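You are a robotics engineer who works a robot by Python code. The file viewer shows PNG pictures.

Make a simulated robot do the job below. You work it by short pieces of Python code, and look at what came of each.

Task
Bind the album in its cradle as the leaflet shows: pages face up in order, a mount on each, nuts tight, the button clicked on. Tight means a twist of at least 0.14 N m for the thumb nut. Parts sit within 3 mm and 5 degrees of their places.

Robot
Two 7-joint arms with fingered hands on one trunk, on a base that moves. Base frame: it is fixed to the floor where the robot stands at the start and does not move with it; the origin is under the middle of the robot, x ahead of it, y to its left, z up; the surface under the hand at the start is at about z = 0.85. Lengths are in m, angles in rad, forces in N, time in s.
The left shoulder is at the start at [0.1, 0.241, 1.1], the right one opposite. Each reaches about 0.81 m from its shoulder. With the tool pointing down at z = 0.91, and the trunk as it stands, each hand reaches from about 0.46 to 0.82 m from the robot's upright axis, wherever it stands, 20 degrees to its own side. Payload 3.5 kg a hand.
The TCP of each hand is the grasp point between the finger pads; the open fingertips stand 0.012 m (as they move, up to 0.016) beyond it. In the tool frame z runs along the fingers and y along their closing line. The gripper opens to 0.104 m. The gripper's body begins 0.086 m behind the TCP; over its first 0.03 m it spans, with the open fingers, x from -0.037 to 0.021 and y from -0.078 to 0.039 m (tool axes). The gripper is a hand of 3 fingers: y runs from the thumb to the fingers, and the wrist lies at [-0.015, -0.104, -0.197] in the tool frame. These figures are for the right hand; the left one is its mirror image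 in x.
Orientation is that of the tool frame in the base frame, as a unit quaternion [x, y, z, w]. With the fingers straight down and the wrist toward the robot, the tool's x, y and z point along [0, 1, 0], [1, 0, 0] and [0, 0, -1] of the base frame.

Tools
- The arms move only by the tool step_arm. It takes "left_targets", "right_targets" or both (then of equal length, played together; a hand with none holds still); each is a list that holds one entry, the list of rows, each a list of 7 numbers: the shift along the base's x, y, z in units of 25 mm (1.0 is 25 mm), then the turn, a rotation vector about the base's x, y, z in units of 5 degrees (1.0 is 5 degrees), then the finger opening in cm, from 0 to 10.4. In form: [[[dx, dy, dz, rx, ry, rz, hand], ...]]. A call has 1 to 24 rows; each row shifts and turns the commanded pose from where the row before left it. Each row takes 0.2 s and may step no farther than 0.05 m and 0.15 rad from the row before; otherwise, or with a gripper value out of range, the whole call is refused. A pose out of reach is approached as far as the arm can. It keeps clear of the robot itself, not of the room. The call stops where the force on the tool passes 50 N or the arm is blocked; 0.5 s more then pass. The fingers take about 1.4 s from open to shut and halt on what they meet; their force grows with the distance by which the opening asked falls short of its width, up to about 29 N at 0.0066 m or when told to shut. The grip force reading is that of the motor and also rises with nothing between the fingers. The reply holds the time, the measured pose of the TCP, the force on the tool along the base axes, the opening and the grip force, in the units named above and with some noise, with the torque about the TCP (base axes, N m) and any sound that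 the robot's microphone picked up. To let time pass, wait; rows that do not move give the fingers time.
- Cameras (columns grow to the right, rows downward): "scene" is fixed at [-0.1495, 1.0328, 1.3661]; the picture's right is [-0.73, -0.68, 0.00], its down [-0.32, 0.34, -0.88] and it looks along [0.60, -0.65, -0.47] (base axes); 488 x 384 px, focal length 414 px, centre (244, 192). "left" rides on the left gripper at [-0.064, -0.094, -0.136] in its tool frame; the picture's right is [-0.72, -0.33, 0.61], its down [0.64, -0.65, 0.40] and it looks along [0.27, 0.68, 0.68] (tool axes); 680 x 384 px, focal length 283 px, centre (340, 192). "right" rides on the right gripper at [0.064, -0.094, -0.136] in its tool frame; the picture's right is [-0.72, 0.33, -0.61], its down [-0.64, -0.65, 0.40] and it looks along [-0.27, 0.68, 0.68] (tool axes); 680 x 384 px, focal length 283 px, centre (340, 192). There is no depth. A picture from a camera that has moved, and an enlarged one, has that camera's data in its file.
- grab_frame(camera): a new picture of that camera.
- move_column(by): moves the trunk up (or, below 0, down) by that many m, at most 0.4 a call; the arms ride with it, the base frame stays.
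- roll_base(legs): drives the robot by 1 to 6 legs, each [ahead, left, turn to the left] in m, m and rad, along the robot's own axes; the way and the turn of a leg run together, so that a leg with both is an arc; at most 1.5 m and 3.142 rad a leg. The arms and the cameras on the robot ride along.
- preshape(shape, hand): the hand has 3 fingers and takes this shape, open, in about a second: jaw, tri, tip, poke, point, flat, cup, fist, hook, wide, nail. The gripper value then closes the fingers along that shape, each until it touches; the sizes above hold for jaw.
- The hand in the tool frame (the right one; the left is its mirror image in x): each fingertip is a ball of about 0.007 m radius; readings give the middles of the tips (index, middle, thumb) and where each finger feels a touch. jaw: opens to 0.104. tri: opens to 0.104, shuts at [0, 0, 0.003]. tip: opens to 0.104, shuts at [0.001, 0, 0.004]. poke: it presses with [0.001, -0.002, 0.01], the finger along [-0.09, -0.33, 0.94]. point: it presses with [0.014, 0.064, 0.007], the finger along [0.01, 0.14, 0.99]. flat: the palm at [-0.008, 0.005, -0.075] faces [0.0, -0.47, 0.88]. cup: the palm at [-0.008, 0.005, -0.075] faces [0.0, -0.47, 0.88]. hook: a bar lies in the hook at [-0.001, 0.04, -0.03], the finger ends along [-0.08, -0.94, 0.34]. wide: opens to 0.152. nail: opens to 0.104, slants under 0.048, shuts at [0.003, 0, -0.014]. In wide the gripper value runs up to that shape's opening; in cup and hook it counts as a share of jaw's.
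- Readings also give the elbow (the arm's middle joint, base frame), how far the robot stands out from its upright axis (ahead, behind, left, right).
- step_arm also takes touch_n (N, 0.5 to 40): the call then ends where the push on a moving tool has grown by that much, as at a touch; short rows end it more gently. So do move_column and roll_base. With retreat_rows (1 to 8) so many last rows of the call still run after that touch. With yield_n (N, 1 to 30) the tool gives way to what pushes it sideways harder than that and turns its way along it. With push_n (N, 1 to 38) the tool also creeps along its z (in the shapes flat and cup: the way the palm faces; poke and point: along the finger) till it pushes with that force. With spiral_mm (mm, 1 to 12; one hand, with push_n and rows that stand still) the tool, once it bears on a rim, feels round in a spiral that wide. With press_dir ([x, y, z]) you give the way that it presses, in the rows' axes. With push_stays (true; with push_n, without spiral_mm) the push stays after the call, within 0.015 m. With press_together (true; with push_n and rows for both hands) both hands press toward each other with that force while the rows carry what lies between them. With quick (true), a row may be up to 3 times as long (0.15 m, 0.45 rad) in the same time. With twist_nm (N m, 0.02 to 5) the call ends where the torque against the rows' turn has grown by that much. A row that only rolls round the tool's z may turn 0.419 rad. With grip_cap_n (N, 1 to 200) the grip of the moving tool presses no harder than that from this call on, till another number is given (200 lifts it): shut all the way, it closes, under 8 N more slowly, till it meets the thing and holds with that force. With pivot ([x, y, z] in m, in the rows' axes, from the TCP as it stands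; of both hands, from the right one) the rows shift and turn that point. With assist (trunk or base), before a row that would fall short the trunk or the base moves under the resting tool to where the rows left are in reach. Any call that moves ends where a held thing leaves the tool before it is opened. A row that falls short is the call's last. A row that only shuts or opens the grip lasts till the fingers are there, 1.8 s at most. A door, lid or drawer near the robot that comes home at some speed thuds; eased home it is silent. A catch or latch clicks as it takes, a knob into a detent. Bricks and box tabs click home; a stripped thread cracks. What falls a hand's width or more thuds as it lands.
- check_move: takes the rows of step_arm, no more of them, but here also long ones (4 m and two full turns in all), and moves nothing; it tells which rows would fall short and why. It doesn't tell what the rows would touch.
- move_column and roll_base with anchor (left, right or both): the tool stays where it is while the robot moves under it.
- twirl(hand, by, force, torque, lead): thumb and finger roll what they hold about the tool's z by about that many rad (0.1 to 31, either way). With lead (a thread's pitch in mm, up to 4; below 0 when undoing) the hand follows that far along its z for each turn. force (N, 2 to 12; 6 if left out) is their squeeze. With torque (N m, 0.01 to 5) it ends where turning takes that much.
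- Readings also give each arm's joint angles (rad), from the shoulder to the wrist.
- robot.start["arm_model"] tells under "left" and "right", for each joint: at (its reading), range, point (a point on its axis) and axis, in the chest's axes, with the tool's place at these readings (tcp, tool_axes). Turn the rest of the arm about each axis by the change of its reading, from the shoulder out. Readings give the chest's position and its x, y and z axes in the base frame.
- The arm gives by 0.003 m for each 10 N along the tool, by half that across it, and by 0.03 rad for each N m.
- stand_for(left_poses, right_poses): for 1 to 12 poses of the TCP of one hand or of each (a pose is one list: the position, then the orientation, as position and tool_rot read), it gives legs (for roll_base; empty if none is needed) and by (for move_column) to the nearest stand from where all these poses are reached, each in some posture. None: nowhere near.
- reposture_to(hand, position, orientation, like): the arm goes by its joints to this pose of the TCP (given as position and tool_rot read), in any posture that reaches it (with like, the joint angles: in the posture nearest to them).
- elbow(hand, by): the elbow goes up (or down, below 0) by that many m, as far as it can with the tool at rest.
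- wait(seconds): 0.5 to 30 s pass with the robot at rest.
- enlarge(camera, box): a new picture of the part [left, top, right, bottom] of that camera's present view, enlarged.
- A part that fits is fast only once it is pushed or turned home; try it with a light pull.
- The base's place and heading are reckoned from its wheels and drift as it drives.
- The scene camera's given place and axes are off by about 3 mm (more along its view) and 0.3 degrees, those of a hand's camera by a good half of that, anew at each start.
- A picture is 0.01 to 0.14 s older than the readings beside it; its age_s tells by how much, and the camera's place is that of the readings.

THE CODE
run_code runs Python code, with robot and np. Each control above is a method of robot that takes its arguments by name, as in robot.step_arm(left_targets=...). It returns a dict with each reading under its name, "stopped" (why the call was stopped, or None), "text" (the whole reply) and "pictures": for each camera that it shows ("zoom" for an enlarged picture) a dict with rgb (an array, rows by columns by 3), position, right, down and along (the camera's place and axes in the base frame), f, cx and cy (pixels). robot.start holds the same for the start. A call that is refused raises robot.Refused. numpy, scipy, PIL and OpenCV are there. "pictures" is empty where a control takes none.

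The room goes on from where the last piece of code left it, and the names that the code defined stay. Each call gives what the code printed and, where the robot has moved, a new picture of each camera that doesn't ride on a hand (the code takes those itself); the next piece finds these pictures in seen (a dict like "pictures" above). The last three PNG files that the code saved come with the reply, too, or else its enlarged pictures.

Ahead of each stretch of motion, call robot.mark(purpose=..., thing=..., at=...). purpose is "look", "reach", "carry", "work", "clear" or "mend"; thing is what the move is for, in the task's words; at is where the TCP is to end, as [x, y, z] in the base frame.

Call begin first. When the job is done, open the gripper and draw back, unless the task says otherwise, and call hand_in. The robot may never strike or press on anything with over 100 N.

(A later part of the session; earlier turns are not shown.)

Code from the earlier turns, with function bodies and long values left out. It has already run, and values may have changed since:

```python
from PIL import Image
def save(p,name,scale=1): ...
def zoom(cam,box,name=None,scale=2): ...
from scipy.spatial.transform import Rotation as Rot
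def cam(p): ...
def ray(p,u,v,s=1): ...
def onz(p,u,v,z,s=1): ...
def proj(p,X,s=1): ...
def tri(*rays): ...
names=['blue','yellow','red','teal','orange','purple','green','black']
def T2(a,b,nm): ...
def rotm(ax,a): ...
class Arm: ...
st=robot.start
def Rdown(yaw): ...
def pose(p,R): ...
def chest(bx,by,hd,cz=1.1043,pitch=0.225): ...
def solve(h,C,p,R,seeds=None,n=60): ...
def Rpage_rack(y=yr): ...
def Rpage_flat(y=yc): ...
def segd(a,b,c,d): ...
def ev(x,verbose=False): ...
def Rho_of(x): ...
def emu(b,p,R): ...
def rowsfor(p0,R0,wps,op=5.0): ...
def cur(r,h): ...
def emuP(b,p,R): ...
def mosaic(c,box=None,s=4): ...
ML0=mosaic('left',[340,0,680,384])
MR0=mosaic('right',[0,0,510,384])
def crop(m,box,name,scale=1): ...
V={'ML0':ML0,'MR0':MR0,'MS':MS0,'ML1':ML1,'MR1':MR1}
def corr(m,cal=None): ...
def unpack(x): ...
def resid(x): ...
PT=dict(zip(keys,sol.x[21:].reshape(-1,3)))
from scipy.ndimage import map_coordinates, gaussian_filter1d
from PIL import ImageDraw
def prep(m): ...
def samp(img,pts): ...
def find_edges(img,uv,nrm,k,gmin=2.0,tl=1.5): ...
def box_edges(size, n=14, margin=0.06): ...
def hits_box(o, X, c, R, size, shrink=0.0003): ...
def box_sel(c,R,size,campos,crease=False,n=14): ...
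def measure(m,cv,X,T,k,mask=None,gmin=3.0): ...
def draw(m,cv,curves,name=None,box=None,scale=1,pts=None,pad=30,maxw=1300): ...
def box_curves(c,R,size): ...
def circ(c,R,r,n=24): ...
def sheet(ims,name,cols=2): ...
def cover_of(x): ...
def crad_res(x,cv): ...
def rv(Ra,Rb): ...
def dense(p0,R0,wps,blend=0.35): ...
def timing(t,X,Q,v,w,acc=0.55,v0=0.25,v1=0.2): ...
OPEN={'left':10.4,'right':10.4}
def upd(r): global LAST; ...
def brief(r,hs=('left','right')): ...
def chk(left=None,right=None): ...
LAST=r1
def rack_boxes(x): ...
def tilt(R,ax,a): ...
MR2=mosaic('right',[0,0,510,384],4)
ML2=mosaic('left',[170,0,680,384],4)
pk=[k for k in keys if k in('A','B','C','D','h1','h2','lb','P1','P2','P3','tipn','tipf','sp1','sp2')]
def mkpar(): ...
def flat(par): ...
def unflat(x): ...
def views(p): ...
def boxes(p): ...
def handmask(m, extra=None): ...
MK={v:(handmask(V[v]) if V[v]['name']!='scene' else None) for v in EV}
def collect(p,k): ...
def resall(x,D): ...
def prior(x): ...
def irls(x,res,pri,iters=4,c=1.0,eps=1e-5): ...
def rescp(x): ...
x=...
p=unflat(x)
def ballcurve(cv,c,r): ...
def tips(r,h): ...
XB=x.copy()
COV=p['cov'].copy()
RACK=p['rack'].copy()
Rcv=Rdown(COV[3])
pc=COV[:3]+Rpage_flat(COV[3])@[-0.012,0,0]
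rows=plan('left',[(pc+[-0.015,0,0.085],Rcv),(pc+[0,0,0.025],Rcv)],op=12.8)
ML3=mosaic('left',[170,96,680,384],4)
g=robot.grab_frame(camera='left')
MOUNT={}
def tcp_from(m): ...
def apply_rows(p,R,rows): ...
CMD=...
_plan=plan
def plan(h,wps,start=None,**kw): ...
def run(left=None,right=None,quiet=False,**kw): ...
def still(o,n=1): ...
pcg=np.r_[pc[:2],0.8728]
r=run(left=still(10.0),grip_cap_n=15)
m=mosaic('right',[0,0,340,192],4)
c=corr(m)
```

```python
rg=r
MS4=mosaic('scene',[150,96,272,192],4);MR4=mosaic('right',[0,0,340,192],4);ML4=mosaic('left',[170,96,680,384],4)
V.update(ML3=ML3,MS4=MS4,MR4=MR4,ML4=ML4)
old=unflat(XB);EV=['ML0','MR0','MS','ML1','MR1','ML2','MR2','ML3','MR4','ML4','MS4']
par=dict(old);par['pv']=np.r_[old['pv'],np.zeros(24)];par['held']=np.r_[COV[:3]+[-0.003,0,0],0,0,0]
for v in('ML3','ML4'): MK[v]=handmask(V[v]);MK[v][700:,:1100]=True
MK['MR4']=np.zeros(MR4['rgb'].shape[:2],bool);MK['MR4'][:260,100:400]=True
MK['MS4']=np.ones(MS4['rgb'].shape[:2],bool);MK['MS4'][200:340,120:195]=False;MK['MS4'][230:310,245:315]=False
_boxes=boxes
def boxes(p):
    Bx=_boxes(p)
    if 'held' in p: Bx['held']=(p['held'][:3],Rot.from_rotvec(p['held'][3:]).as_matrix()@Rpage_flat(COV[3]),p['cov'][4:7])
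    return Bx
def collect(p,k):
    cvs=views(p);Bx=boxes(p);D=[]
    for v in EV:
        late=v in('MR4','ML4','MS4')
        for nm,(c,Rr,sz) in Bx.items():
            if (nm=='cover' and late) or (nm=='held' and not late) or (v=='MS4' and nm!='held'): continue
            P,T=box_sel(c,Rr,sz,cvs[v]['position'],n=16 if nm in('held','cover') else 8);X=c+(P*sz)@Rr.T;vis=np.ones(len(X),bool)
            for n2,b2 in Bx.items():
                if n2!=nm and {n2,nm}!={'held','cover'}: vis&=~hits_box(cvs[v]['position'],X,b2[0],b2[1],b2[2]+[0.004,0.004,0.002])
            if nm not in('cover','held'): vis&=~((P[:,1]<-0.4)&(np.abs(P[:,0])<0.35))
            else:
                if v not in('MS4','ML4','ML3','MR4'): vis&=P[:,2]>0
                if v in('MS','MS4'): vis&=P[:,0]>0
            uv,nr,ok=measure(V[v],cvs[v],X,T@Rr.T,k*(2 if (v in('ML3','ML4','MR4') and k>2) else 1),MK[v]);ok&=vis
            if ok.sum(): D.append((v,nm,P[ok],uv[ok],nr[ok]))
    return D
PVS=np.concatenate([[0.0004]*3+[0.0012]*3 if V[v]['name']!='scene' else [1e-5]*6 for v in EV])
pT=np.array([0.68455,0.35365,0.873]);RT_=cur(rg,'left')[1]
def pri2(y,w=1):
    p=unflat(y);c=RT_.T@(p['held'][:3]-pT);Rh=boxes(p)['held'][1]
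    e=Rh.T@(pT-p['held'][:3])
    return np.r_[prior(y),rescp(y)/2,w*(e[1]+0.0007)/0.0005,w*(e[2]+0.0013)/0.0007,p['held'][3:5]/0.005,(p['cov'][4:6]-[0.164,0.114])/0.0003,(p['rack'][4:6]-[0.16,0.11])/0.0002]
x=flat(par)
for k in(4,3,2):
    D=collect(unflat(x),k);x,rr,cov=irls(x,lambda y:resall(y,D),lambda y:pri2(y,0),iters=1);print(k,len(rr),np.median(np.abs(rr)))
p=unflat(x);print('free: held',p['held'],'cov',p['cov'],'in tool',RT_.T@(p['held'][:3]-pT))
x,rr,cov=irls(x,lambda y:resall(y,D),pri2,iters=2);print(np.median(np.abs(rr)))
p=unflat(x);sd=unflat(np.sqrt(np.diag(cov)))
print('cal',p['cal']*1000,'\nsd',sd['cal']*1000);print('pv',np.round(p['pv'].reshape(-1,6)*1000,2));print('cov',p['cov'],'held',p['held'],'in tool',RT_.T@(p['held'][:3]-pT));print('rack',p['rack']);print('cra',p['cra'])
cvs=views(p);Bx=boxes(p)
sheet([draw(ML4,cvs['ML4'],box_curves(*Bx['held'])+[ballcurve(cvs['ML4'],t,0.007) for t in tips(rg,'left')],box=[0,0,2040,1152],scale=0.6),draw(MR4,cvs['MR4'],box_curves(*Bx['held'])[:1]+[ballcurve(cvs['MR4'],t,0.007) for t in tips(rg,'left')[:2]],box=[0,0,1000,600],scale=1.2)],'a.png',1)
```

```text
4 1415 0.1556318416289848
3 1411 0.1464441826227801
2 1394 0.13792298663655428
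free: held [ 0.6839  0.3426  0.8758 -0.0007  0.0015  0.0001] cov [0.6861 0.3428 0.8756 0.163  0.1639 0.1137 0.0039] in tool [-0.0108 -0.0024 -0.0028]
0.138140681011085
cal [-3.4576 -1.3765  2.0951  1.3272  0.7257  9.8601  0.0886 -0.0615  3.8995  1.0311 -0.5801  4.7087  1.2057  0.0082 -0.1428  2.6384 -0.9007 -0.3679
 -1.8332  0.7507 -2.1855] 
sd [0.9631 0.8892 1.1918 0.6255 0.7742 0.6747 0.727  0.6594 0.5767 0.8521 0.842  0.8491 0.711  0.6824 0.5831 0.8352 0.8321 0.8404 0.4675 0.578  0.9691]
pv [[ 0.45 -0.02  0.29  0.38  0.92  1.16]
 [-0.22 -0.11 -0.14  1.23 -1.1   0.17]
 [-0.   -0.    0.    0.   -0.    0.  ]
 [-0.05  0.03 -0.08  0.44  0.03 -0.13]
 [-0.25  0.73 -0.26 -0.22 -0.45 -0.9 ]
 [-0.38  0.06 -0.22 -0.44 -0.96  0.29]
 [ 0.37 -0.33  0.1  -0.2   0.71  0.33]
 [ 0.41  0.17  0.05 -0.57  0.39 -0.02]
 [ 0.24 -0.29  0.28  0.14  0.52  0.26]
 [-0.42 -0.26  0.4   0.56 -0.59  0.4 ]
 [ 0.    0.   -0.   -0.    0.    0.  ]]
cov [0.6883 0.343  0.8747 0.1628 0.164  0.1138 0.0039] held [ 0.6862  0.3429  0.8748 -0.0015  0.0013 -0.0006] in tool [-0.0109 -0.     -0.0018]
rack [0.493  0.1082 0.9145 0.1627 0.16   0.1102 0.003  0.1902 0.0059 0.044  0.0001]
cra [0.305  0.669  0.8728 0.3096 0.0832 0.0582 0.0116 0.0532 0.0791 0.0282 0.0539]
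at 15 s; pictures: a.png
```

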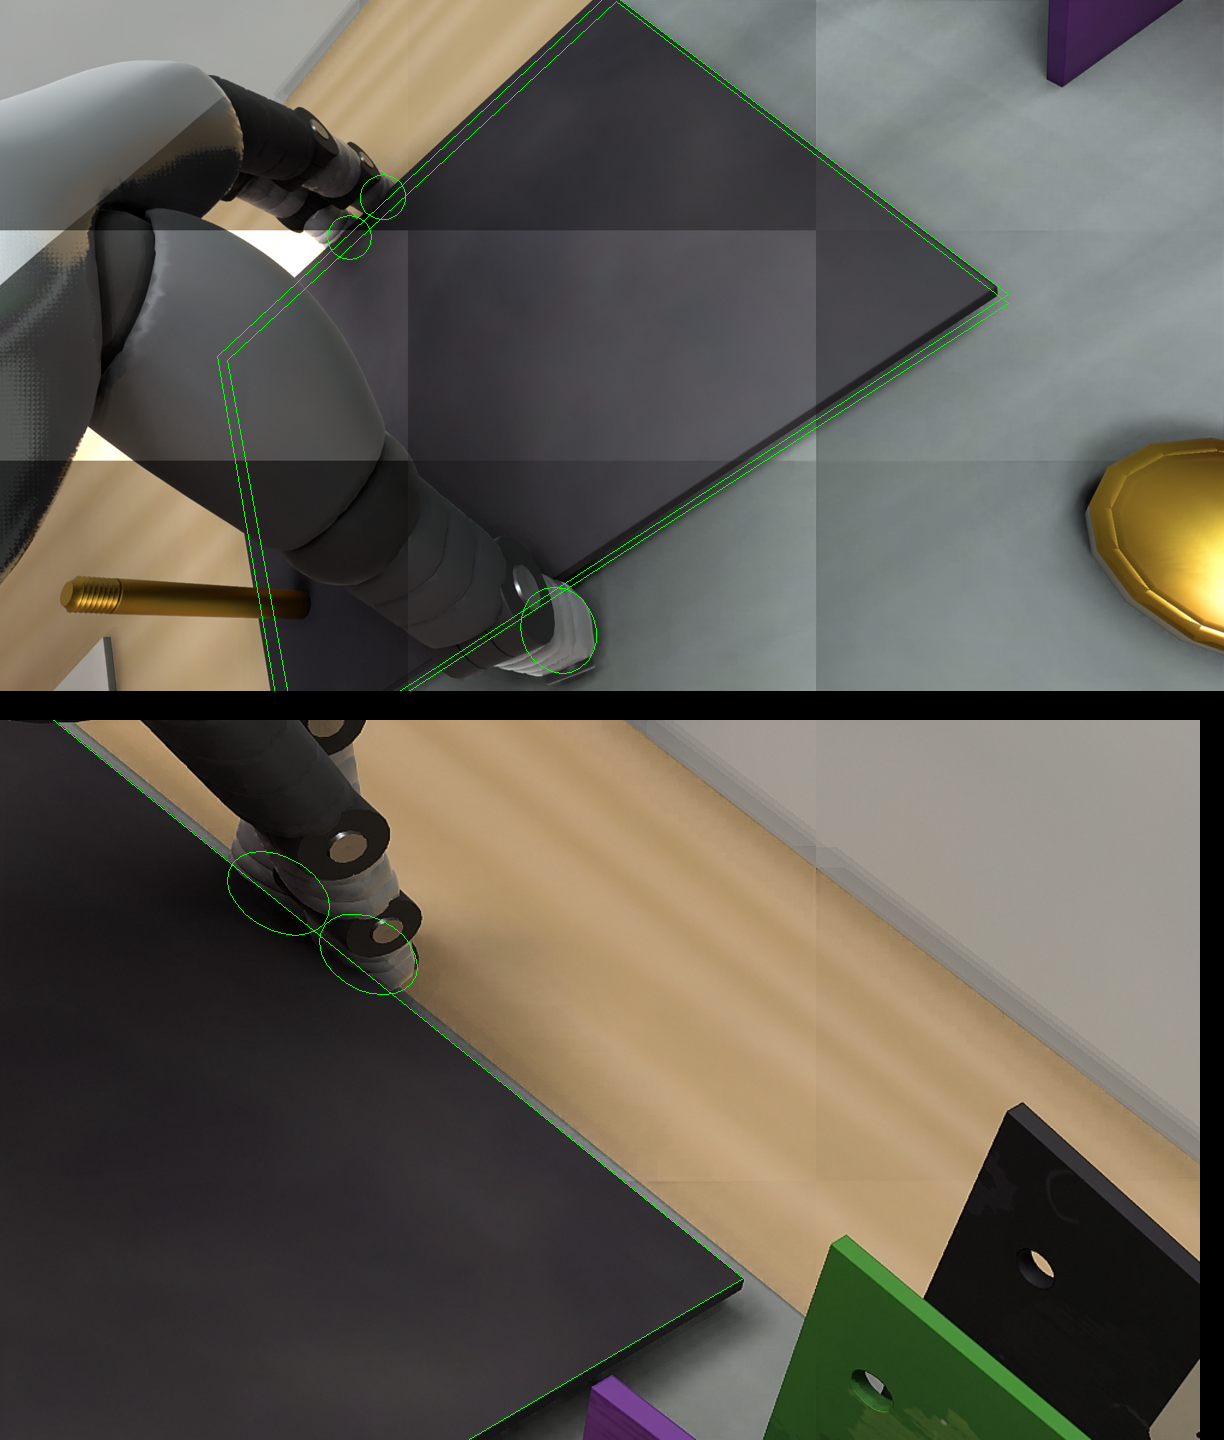

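```python
def fit_box(c,Rr,sz,vs,ks=(14,8,4,2),prior_s=(0.01,0.1),sel=None,n=20,fs=1.0,crease=False):
    # vs: list of (mosaic, corrected camera, mask)
    y=np.zeros(6)
    def P_(y): return c+y[:3],Rot.from_rotvec(y[3:]).as_matrix()@Rr
    for k in ks:
        Dd=[];cc,RR_=P_(y)
        for m,cv,mk in vs:
            P,T=box_sel(cc,RR_,sz,cv['position'],n=n,crease=crease);X=cc+(P*sz)@RR_.T
            kk=k*min(1,(cv['f']/np.linalg.norm(cc-cv['position']))/5000*1.3) if k>2 else k
            uv,nr,ok=measure(m,cv,X,T@RR_.T,max(kk,2),mk)
            if sel: ok&=sel(m,P)
            Dd.append((cv,P[ok],uv[ok],nr[ok]))
        def res(y):
            cc,RR_=P_(y);return np.concatenate([((proj(cv,cc+(P*sz)@RR_.T)-uv)*nr).sum(1) for cv,P,uv,nr in Dd])
        y,rr,cov=irls(y,res,lambda y:np.r_[y[:3]/prior_s[0],y[3:]/prior_s[1]],iters=3,c=max(fs,k/4))
    return (*P_(y),dict(med=np.median(np.abs(rr)),inl=np.mean(np.abs(rr)<1),n=len(rr),D=Dd,sd=np.sqrt(np.diag(cov))))
szc=np.array([0.164,0.114,0.004])
c,Rr,inf=fit_box(*Bx['held'][:2],szc,[(ML4,cvs['ML4'],MK['ML4'])],ks=(20,12,6,3,2))
print(c,np.degrees(rv(Rpage_flat(COV[3]),Rr)),inf['med'],inf['inl'],inf['sd'])
sheet([draw(ML4,cvs['ML4'],box_curves(c,Rr,szc),box=[500,0,1800,1152],scale=0.7,pts=inf['D'][0][2]),draw(MS4,cvs['MS4'],box_curves(c,Rr,szc),box=[100,200,340,384],scale=4)],'a.png',2)
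crop(ML4,[1450,380,1750,640],'b.png',3)
```

```text
[0.6865 0.3426 0.8742] [ 1.1532 -2.7649  0.7138] 0.04191582545037342 0.9111111111111111 [0.0002 0.0002 0.0006 0.0067 0.0092 0.0025]
at 15 s; pictures: a.png, b.png
```

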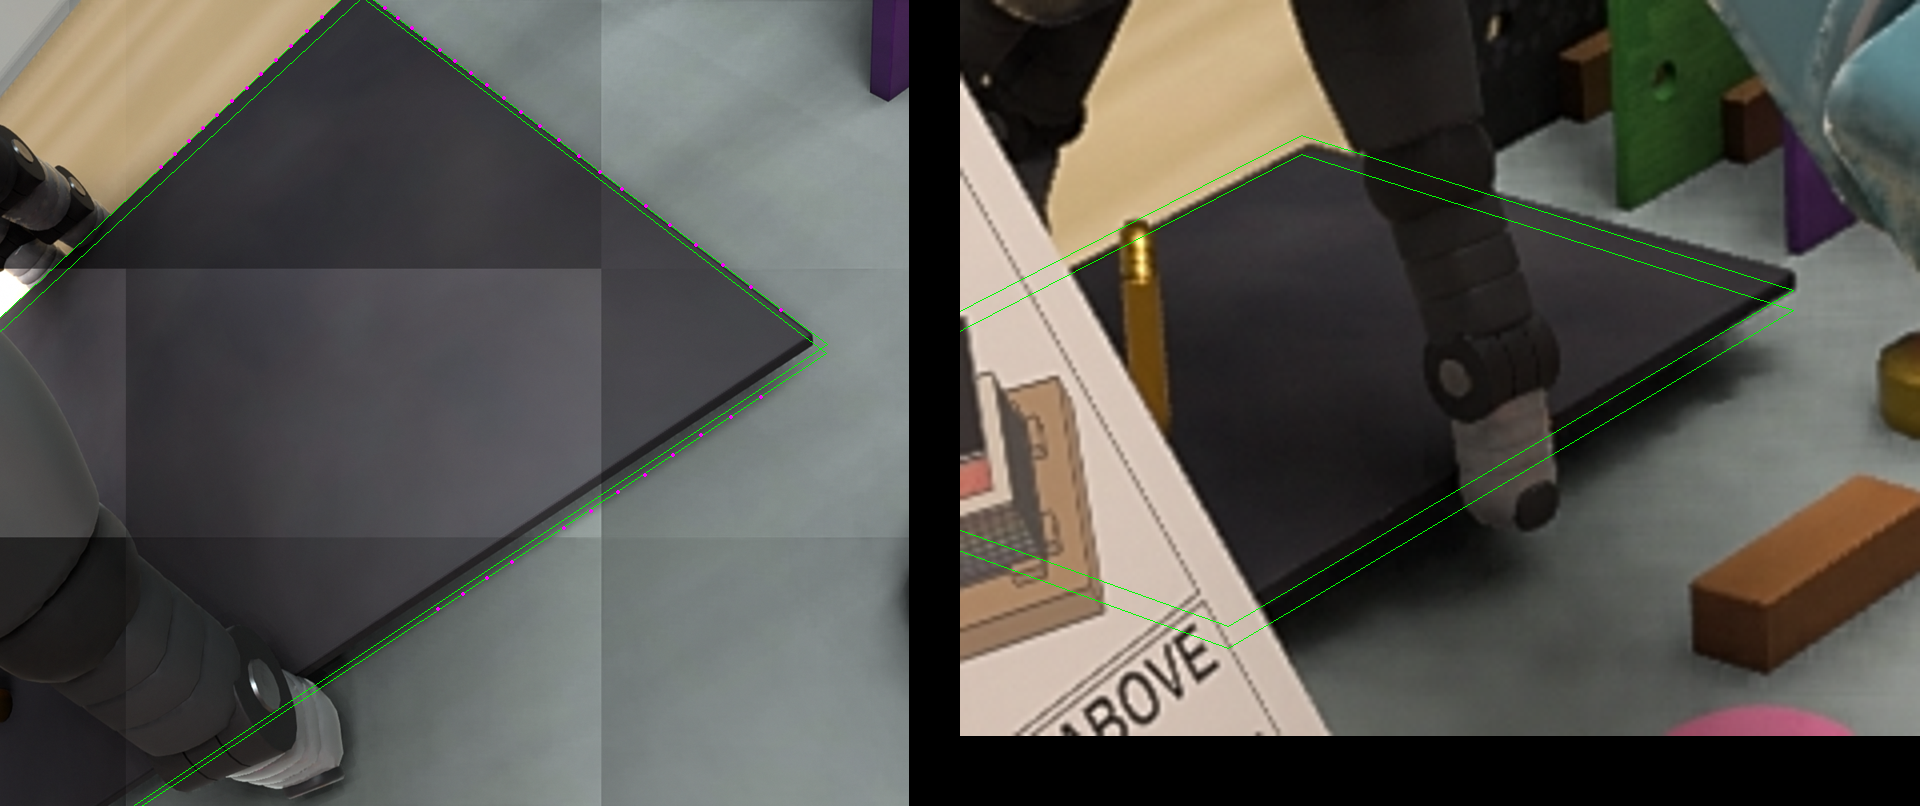

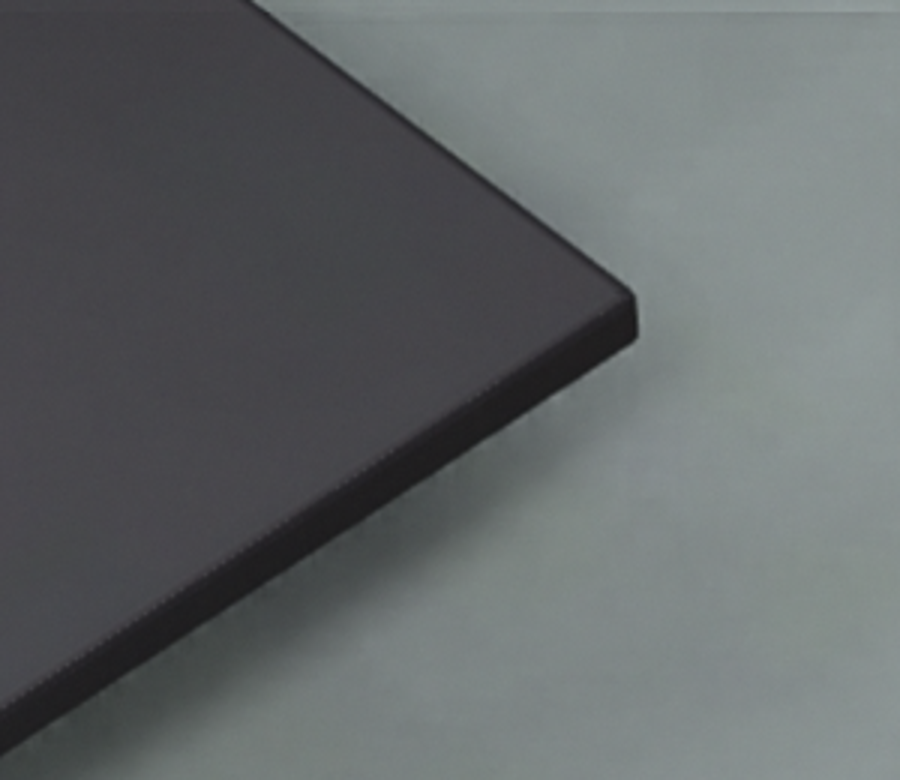

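```python
def find_edges(img,uv,nrm,k,gmin=2.0,tl=1.5):
    s=np.arange(-k-6,k+6.01,0.25);tg=np.stack([-nrm[:,1],nrm[:,0]],1)
    prof=sum(samp(img,uv[:,None]+t*tg[:,None]+s[None,:,None]*nrm[:,None]) for t in(-2*tl,-tl,0,tl,2*tl))/5
    prof=np.sqrt(np.maximum(prof,0)+8)*20
    gf=gaussian_filter1d(prof,2.5,axis=1,order=1,mode='nearest')*4;gc=gaussian_filter1d(prof,12,axis=1,order=1,mode='nearest')*4
    g=np.linalg.norm(gf,axis=2);sh=np.maximum(((gf-0.9*gc)*gf).sum(2)/(g+1e-6),0)
    pk=(g[:,1:-1]>=g[:,:-2])&(g[:,1:-1]>g[:,2:])&(np.abs(s[1:-1])<=k)[None]
    sc=np.where(pk,sh[:,1:-1]*np.exp(-0.5*(s[1:-1]/(0.8*k))**2)[None],0)
    j=sc.argmax(1)+1;i=np.arange(len(uv));a,b,c=g[i,j-1],g[i,j],g[i,j+1]
    off=s[j]+0.25*np.clip(0.5*(a-c)/np.minimum(a-2*b+c,-1e-9),-1,1)
    ok=(sc.max(1)>0)&(sh[i,j]>gmin*0.6)
    return off,b,ok
c0,R0_=Bx['held'][:2];R0_=rotm(R0_[:,0],-0.02)@R0_;c0=c0+[0.0005,0,0.001]
c,Rr,inf=fit_box(c0,R0_,szc,[(ML4,cvs['ML4'],MK['ML4']),(MS4,cvs['MS4'],MK['MS4']),(MR4,cvs['MR4'],MK['MR4'])],ks=(12,8,4,3,2),sel=lambda m,P:(P[:,0]>0)|(m['name']!='scene'))
print(c,np.degrees(rv(Rpage_flat(COV[3]),Rr)),inf['med'],inf['inl'],inf['sd'],'in tool',RT_.T@(c-pT))
sheet([draw(ML4,cvs['ML4'],box_curves(c,Rr,szc),box=[500,0,1800,1152],scale=0.7,pts=inf['D'][0][2]),draw(MS4,cvs['MS4'],box_curves(c,Rr,szc),box=[100,200,340,384],scale=4,pts=inf['D'][1][2])],'a.png',2)
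draw(MR4,cvs['MR4'],box_curves(c,Rr,szc),'b.png',box=[0,0,1000,768],scale=1.2,pts=inf['D'][2][2])
```

```text
[0.6875 0.3437 0.8767] [-0.4012  0.807  -0.1752] 0.2069663764884775 0.8761904761904762 [0.0001 0.     0.0002 0.0021 0.0013 0.0008] in tool [-0.0103  0.0013 -0.0037]
at 15 s; pictures: a.png, b.png
```

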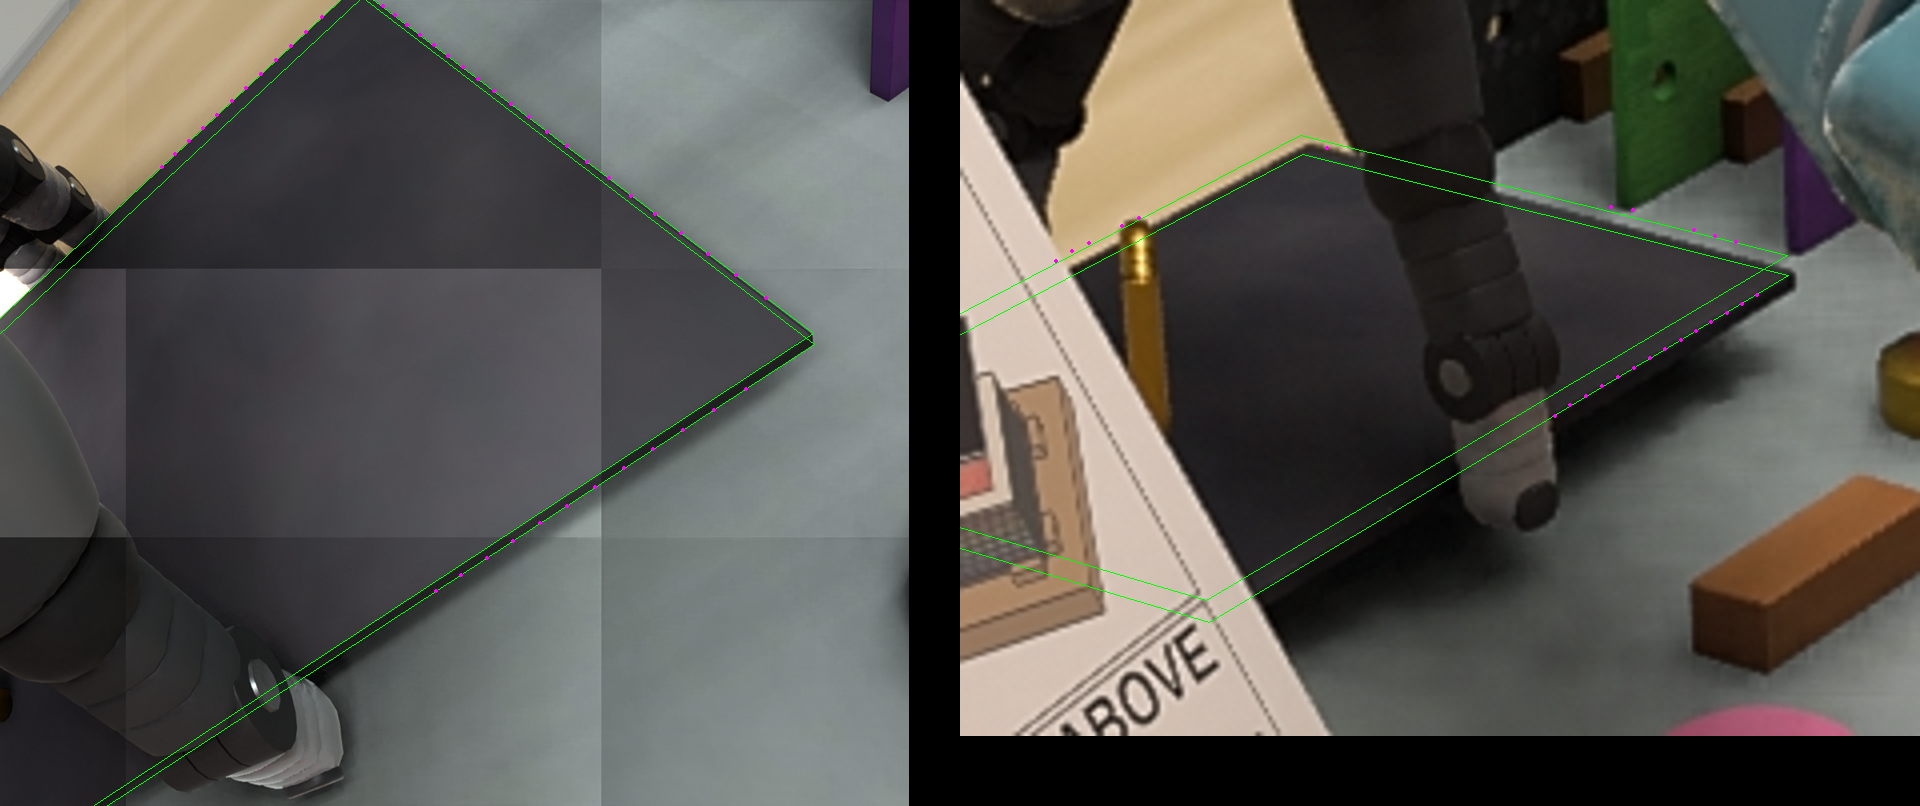

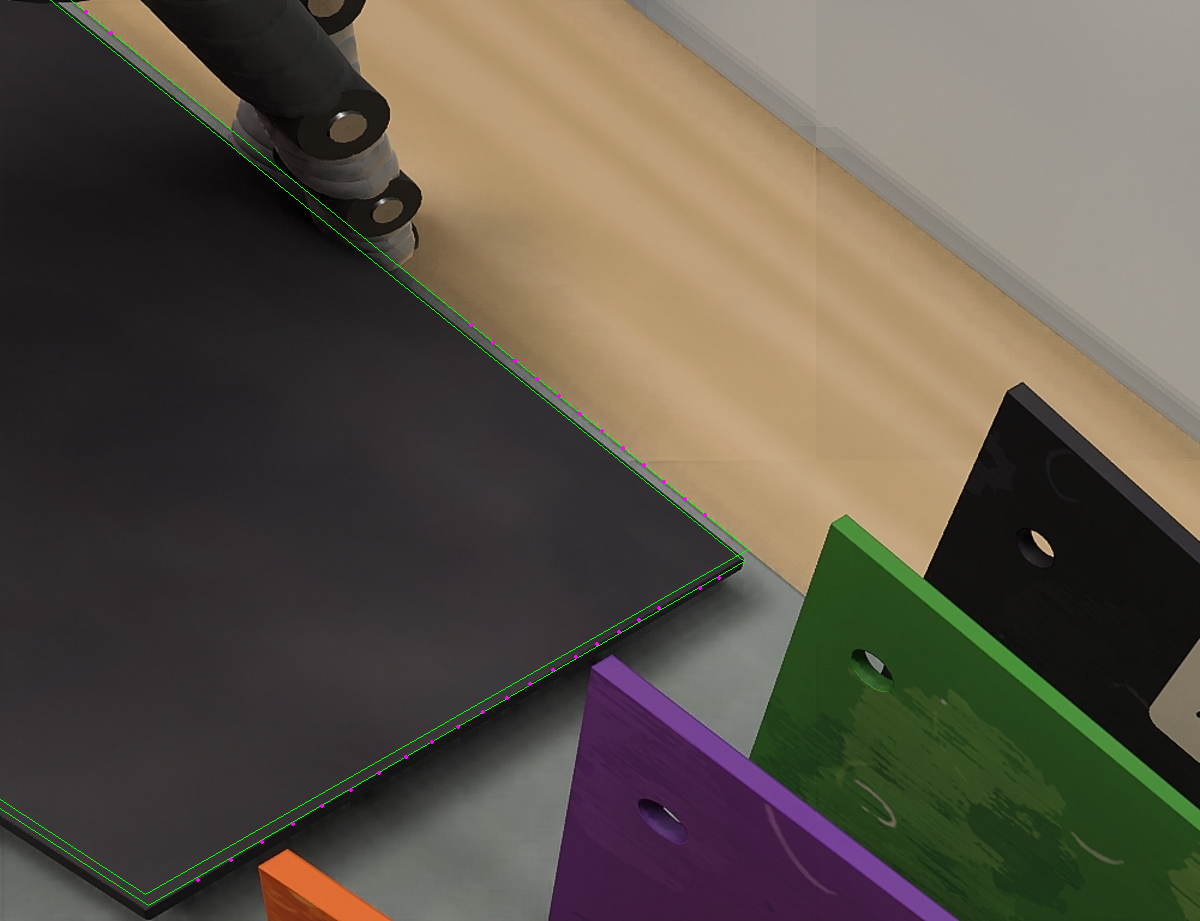

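```python
cL,RL,infL=fit_box(c,Rr,szc,[(ML4,cvs['ML4'],MK['ML4'])],ks=(4,2),prior_s=(0.001,0.01))
D=collect(p,2);D=[d for d in D if not(d[0]=='ML4' and d[1]=='held')]+[('ML4','held',*infL['D'][0][1:])]
PVS=np.concatenate([[0.0005]*3+[0.0015]*3 if V[v]['name']!='scene' else [1e-5]*6 for v in EV])
x,rr,cov=irls(x,lambda y:resall(y,D),lambda y:pri2(y,0),iters=2,c=5)
for w in(0,1):
    for k in(3,2):
        D=collect(unflat(x),k);x,rr,cov=irls(x,lambda y:resall(y,D),lambda y:pri2(y,w),iters=1)
    p=unflat(x);sd=unflat(np.sqrt(np.diag(cov)));print('w',w,len(rr),np.median(np.abs(rr)))
    print('cal',p['cal']*1000);print('cov',p['cov'],'held',p['held'],'in tool',RT_.T@(p['held'][:3]-pT));print('rack',p['rack']);print('cra',p['cra'])
print('pv',np.round(p['pv'].reshape(-1,6)*1000,2))
cvs=views(p);Bx=boxes(p);c,Rr,_=Bx['held']
sheet([draw(ML4,cvs['ML4'],box_curves(c,Rr,szc),box=[500,0,1800,1152],scale=0.7),draw(MS4,cvs['MS4'],box_curves(c,Rr,szc),box=[100,200,340,384],scale=4)],'a.png',2)
draw(MR4,cvs['MR4'],box_curves(c,Rr,szc),'b.png',box=[0,0,1000,768],scale=1.2)
```

```text
w 0 1401 0.13390647737259828
cal [-1.5096 -1.2566  1.046   1.7702  0.2126  9.6972  0.3811  1.0338  1.9763  0.5468 -0.805   3.9251  1.0751  0.6292 -1.8601  2.9651 -1.0101 -0.8544
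 -1.6524  0.3259 -2.2818]
cov [0.6864 0.3429 0.8758 0.1638 0.1639 0.1137 0.0039] held [ 0.6843  0.3427  0.8761 -0.0002  0.0022  0.0005] in tool [-0.0107 -0.0019 -0.0031]
rack [0.4914 0.108  0.9154 0.1635 0.16   0.1102 0.003  0.1901 0.0059 0.044  0.0001]
cra [0.3031 0.6686 0.8736 0.3102 0.0832 0.0582 0.0116 0.0532 0.0791 0.0282 0.0539]
w 1 1402 0.1322847227891284
cal [-2.8437 -1.0042  1.9154  1.6292  0.0762  9.8326  0.4381  0.228   3.7417  0.7517 -0.8212  3.979   1.1845  0.0073 -0.0723  2.9682 -0.7963 -0.6881
 -1.6337  0.6084 -2.1724]
cov [0.6884 0.3432 0.8748 0.1637 0.164  0.1138 0.0039] held [ 0.6864  0.343   0.875  -0.0011  0.0018 -0.0001] in tool [-0.0108  0.0001 -0.002 ]
rack [0.4932 0.1082 0.9144 0.1634 0.1601 0.1102 0.003  0.1902 0.0058 0.044  0.0001]
cra [0.3048 0.669  0.8726 0.3102 0.0832 0.0582 0.0116 0.0532 0.0791 0.0282 0.0539]
pv [[ 0.41 -0.06  0.33  0.57  0.58  1.27]
 [-0.24 -0.05 -0.19  1.39 -1.32  0.2 ]
 [-0.    0.    0.   -0.   -0.    0.  ]
 [-0.11 -0.02 -0.08  0.78 -0.13  0.03]
 [-0.28  0.91 -0.25  0.08 -0.33 -1.1 ]
 [-0.64 -0.25 -0.06 -0.36 -1.33  0.32]
 [ 0.45 -0.43  0.15  0.05  0.58  0.25]
 [ 0.15 -0.1   0.32 -0.24 -0.4  -0.1 ]
 [ 0.29 -0.43  0.28  0.16  0.61  0.26]
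 [ 0.26  0.47  0.13 -0.33  0.82  0.72]
 [ 0.   -0.   -0.    0.    0.    0.  ]]
at 15 s; pictures: a.png, b.png
```

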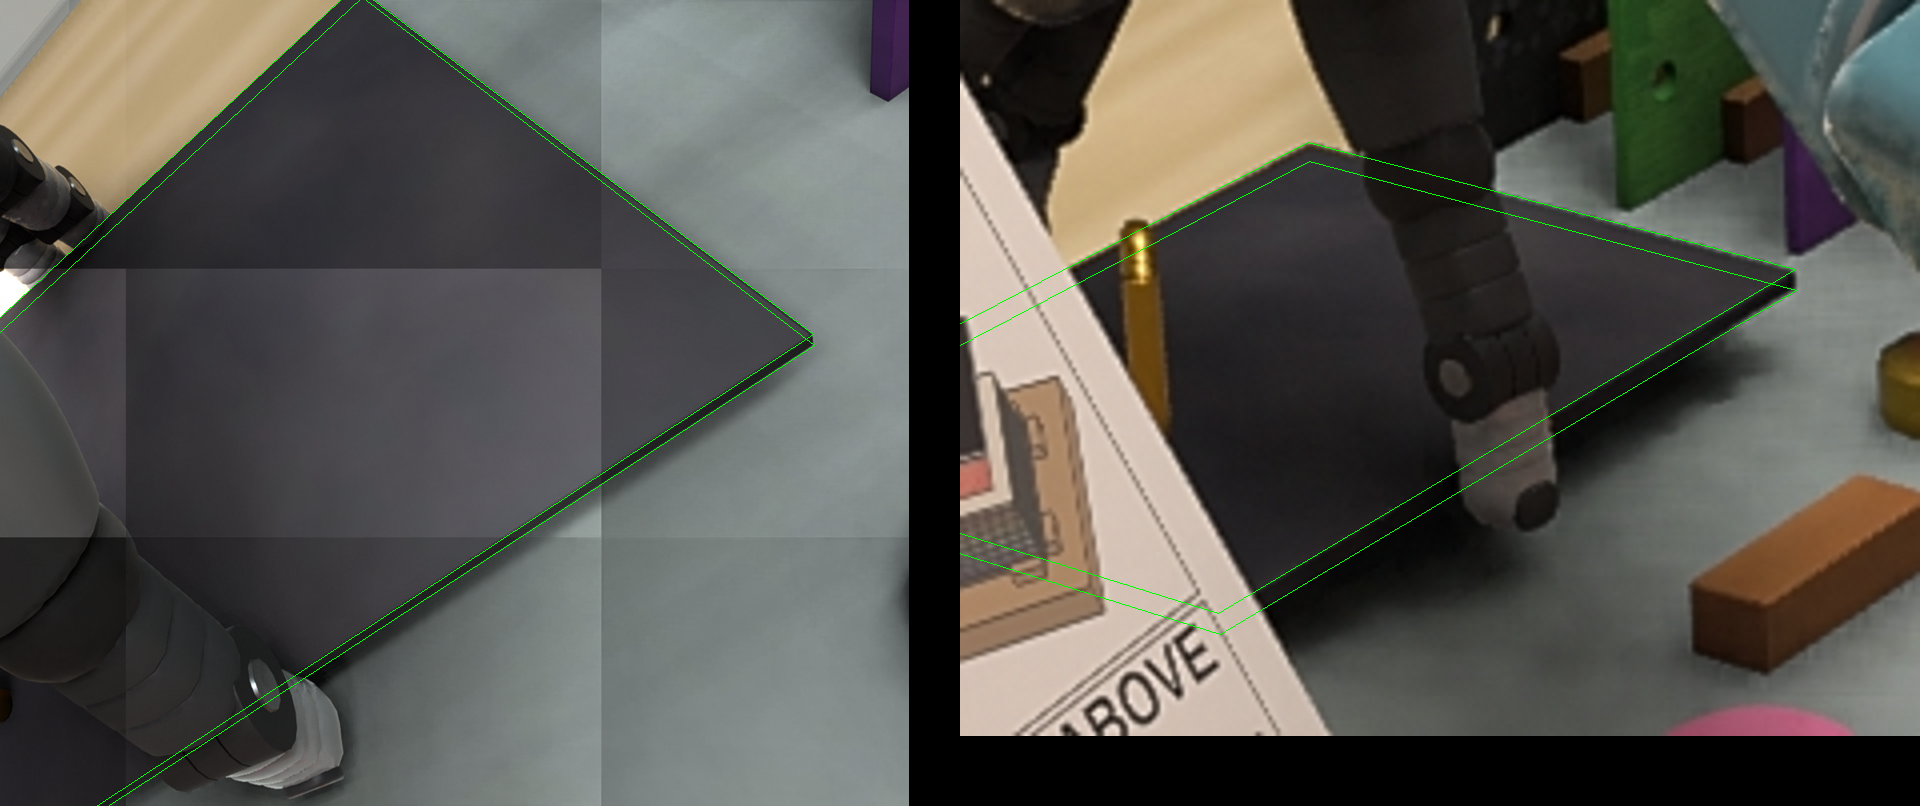

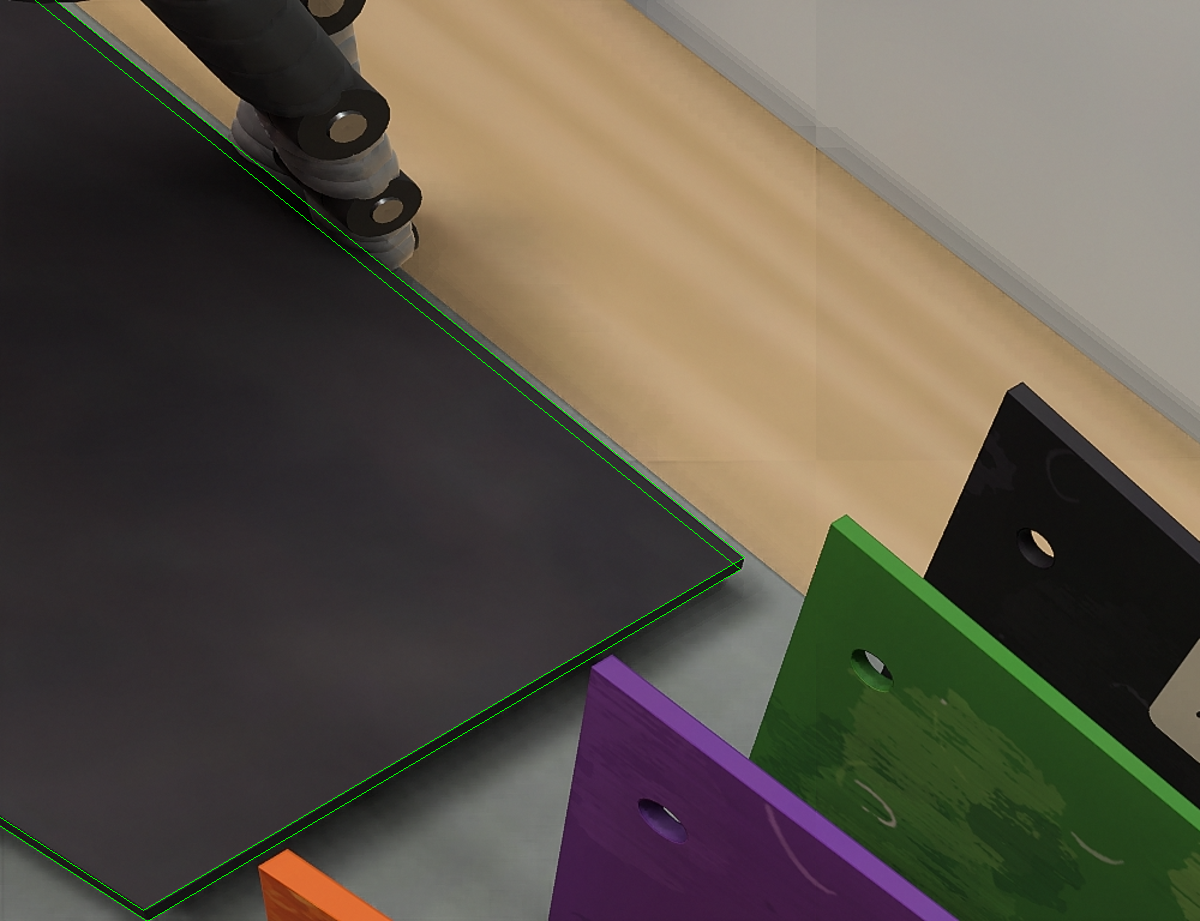

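```python
XB=x.copy();PB=p;CAL=unpack(p['cal'].copy());COV=p['cov'].copy();RACK=p['rack'].copy();CRA=p['cra'].copy();RACK[4:7]=[0.16,0.11,0.003]
PT.update(zip(pk,p['pts'].reshape(-1,3)))
B=rack_boxes(RACK);B['black']=(B['black'][0],B['black'][1],szc);RR=Rpage_rack(RACK[3]);RRt=Rdown(RACK[3])
RC=Rpage_flat(CRA[3]);RCt=Rdown(CRA[3])
held_c,held_R=Bx['held'][:2]
INH=(CMD['left'][1].T@(held_c-CMD['left'][0]),CMD['left'][1].T@held_R)
def tool_for(c,Rp,inh): Rt=Rp@inh[1].T;return c-Rt@inh[0],Rt
# obstacles as boxes (centre, R, size)
e_=np.array([0.95,0.311,0]);b_=np.array([-0.311,0.95,0]);up_=e_*np.cos(1.052)+np.array([0,0,1])*np.sin(1.052)
OBST={'leaflet':(np.array([0.489,0.465,0.853])+b_*0.212+up_*0.151,np.c_[b_,up_,np.cross(b_,up_)],np.array([0.424,0.302,0.004])),
      'box':(np.array([0.352,0.476,0.89]),Rpage_flat(0.25),np.array([0.12,0.16,0.074]))}
def dbox(X,bx):
    d=np.abs((X-bx[0])@bx[1])-bx[2]/2;return np.linalg.norm(np.maximum(d,0),axis=1)+np.minimum(d.max(1),0)
def handpts(h,op):
    s=1 if h=='right' else -1;y=op/200+0.007
    P=[[0.006,y,0.003,0.008],[-0.011,y,0.004,0.008],[0,-y,0.002,0.009],[0,max(y,0.04)+0.005,-0.04,0.018],[0,0.04,-0.075,0.025],[0,-max(y,0.03),-0.04,0.015],[0,-0.035,-0.085,0.025],[-0.005,-0.02,-0.11,0.045],[-0.01,-0.06,-0.15,0.05],[-0.015,-0.104,-0.197,0.055],[0.064,-0.094,-0.136,0.03]]
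    P=np.array(P,float);P[:,0]*=s;return P[:,:3],P[:,3]
def platepts(sz):
    g=np.array([(a,b,0) for a in np.linspace(-.5,.5,9) for b in np.linspace(-.5,.5,7)]);return g*sz
def sweep(h,rows,inh=None,sz=None,obst=None,start=None,skip=0):
    p_,R_=start or CMD[h];out={}
    for i,x in enumerate(rows):
      for half in(0,1):
        p_,R_=apply_rows(p_,R_,[[v/2 for v in x[:6]]])
        if i<skip: continue
        P,rad=handpts(h,x[6]);X=p_+P@R_.T
        if inh is not None: Q=p_+(inh[0]+platepts(sz)@inh[1].T)@R_.T;X=np.vstack([X,Q]);rad=np.r_[rad,np.full(len(Q),0.002)]
        for k,bx in (obst or OBST).items():
            d=float((dbox(X,bx)-rad).min())
            if k not in out or d<out[k][0]: out[k]=(round(d,3),i)
    return out
ph,Rh=tool_for(CRA[:3]+[0,0,0.002+0.016],RC,INH)
p0=CMD['left'][0]
wps=[(p0+[-0.005,0,0.055],Rcv,(0.4,0.3)),([0.47,0.35,0.968],Rdown(0.2)),([0.37,0.50,0.968],Rdown(0.27)),(ph+[0,0,0.075],Rh,(0.25,0.6)),(ph,Rh)]
rows=plan('left',wps,v=[0.02,0.04,0.04,0.04,0.025])
print(ph,chk(left=rows),sweep('left',rows,INH,szc,{**OBST,**{k:B[k] for k in names}}))
```

```text
[0.3013 0.6803 0.8884] (21, 'every row is in reach') {'leaflet': (0.041, 8), 'box': (0.028, 13), 'blue': (0.061, 6), 'yellow': (0.054, 6), 'red': (0.049, 5), 'teal': (0.043, 3), 'orange': (0.037, 0), 'purple': (0.037, 0), 'green': (0.037, 1), 'black': (0.035, 1)}
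at 15 s; pictures: scene
```

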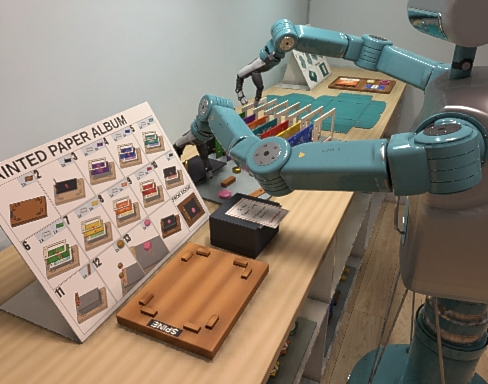

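```python
robot.mark(purpose='carry',thing='back cover',at=list(map(float,ph-[0,0,0.007])))
r=run(left=rows);print(r['left_fingertips'],r['left_elbow'],r['chest position'])
MS5=mosaic('scene',[122,192,300,384],4);ML5=mosaic('left',[170,0,680,384],4)
cs=corr(MS5);cl=corr(ML5)
p_,R_=CMD['left'];c0=p_+R_@INH[0];R0_=R_@INH[1]
draw(MS5,cs,box_curves(c0,R0_,szc),'a.png',box=[0,0,700,700],scale=1.5)
draw(ML5,cl,box_curves(c0,R0_,szc),'b.png',box=[0,0,2040,1536],scale=0.65)
```

```text
(cmd reset) left [-1.6693 -0.3917  3.6635] [-0.0769  0.0911 -0.0506]
t=19.6 stopped=None
 left p=[0.2996, 0.6799, 0.8921] F=[-0.1, 0.4, -0.3] M=[-0.05, 0.02, 0.02] op=0.1083 gf=15.4 q=[1.12, 1.86, -1.07, 2.11, 1.34, -0.75, 0.51]
   left_touch=[[-0.0062, 0.0565, 0.0], [0.0109, 0.0573, 0.001], [-0.0001, -0.0572, -0.0013]]
   left joints allow a turn about the tool's z of=[3.316, -1.396] 
 left joints allow a turn about the tool's z of: [3.316, -1.396]
[[-0.0062, 0.0625, 0.0012], [0.0109, 0.0621, 0.003], [0.0008, -0.0616, 0.0002]] [-0.0788, 0.6455, 1.1497] [0.0724, 0.13, 1.1047]
at 20 s; pictures: scene, a.png, b.png
```

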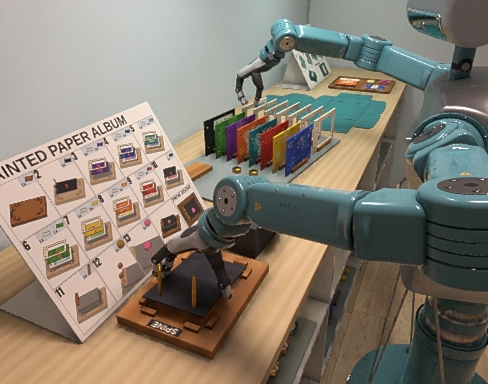

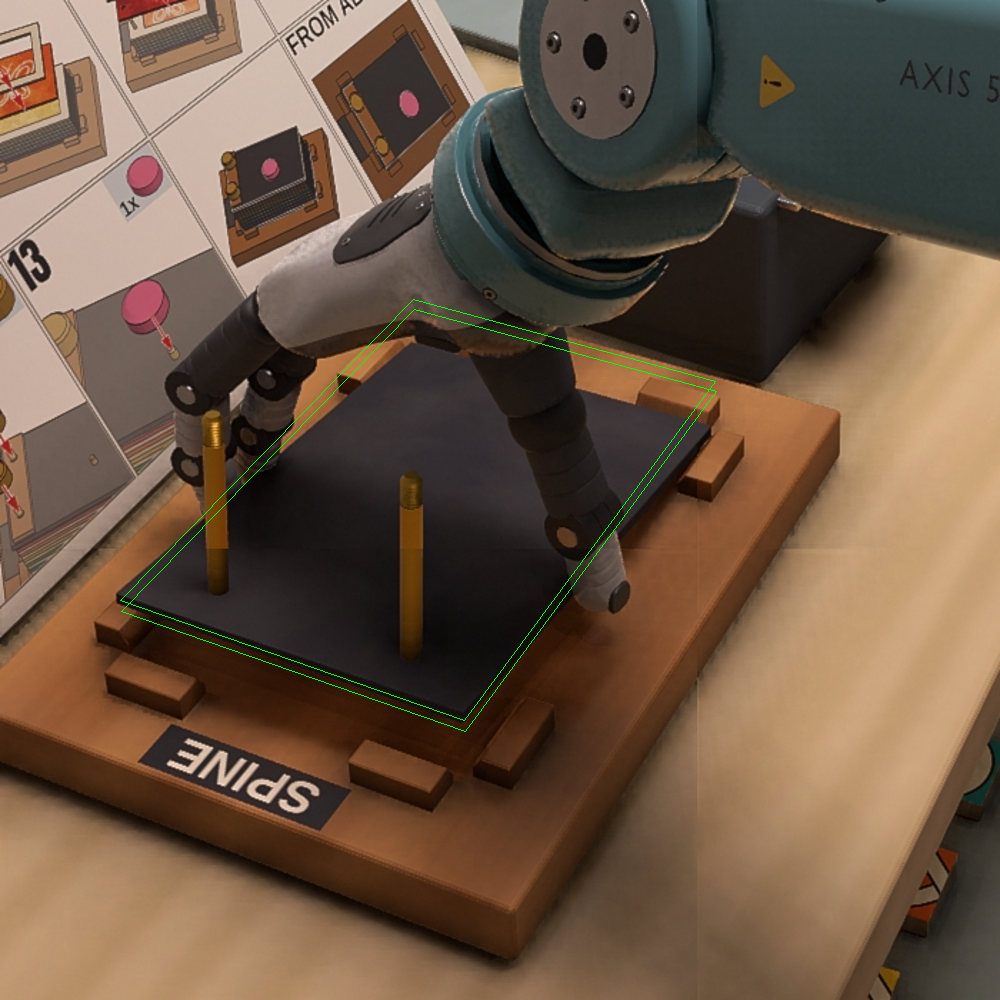

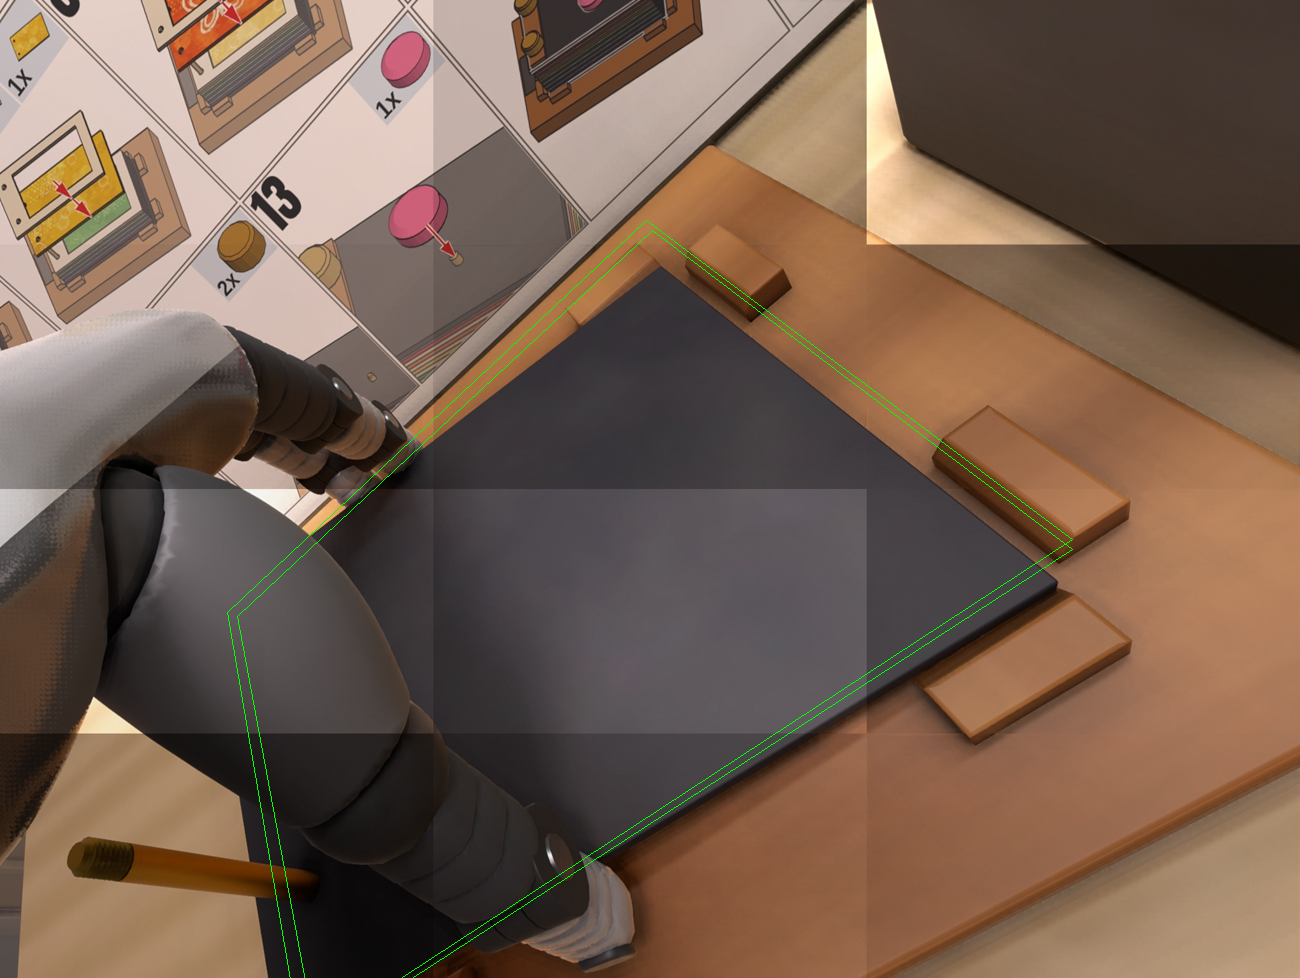

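```python
print('settled tcp',tcp_from(ML5)[0],'wanted',ph)
CMD['left']=(ph.copy(),Rh.copy())
mkL=handmask(ML5);mkL[1000:,:1100]=True
def polymask(m,polys,scale=1,off=(0,0)):
    H,W=m['rgb'].shape[:2];mk=Image.new('L',(W,H),0);d=ImageDraw.Draw(mk)
    for pl in polys: d.polygon([(x/scale+off[0],y/scale+off[1]) for x,y in pl],fill=1)
    return np.array(mk)>0
mkS=polymask(MS5,[[(160,300),(600,250),(650,620),(560,620),(470,380),(320,380),(300,470),(230,520),(160,520)]],1000/700)
p_,R_=ph,Rh;c0=p_+R_@INH[0];R0_=R_@INH[1]
Rt_=rotm(R0_[:,1],0.11);c0=p_+Rt_@(c0-p_)-[0,0,0.001];R0_=Rt_@R0_
c,Rr,inf=fit_box(c0,R0_,szc,[(ML5,cl,mkL),(MS5,cs,mkS)],ks=(25,14,8,4,3,2))
print(c,'rel cradle',RC.T@(c-CRA[:3]),np.degrees(RC.T@rv(RC,Rr)),inf['med'],inf['inl'],'in tool',Rh.T@(c-ph))
draw(MS5,cs,box_curves(c,Rr,szc),'a.png',box=[50,200,600,560],scale=2.3,pts=inf['D'][1][2])
draw(ML5,cl,box_curves(c,Rr,szc),'b.png',box=[0,300,2040,1536],scale=0.65,pts=inf['D'][0][2])
```

```text
settled tcp [0.2998 0.6799 0.8908] wanted [0.3013 0.6803 0.8884]
[0.3036 0.6705 0.8897] rel cradle [-0.0018 -0.0008  0.0171] [-0.2242  8.4775  0.2784] 0.3471357527625888 0.7634408602150538 in tool [-0.0101 -0.0008 -0.0012]
at 20 s; pictures: a.png, b.png
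```

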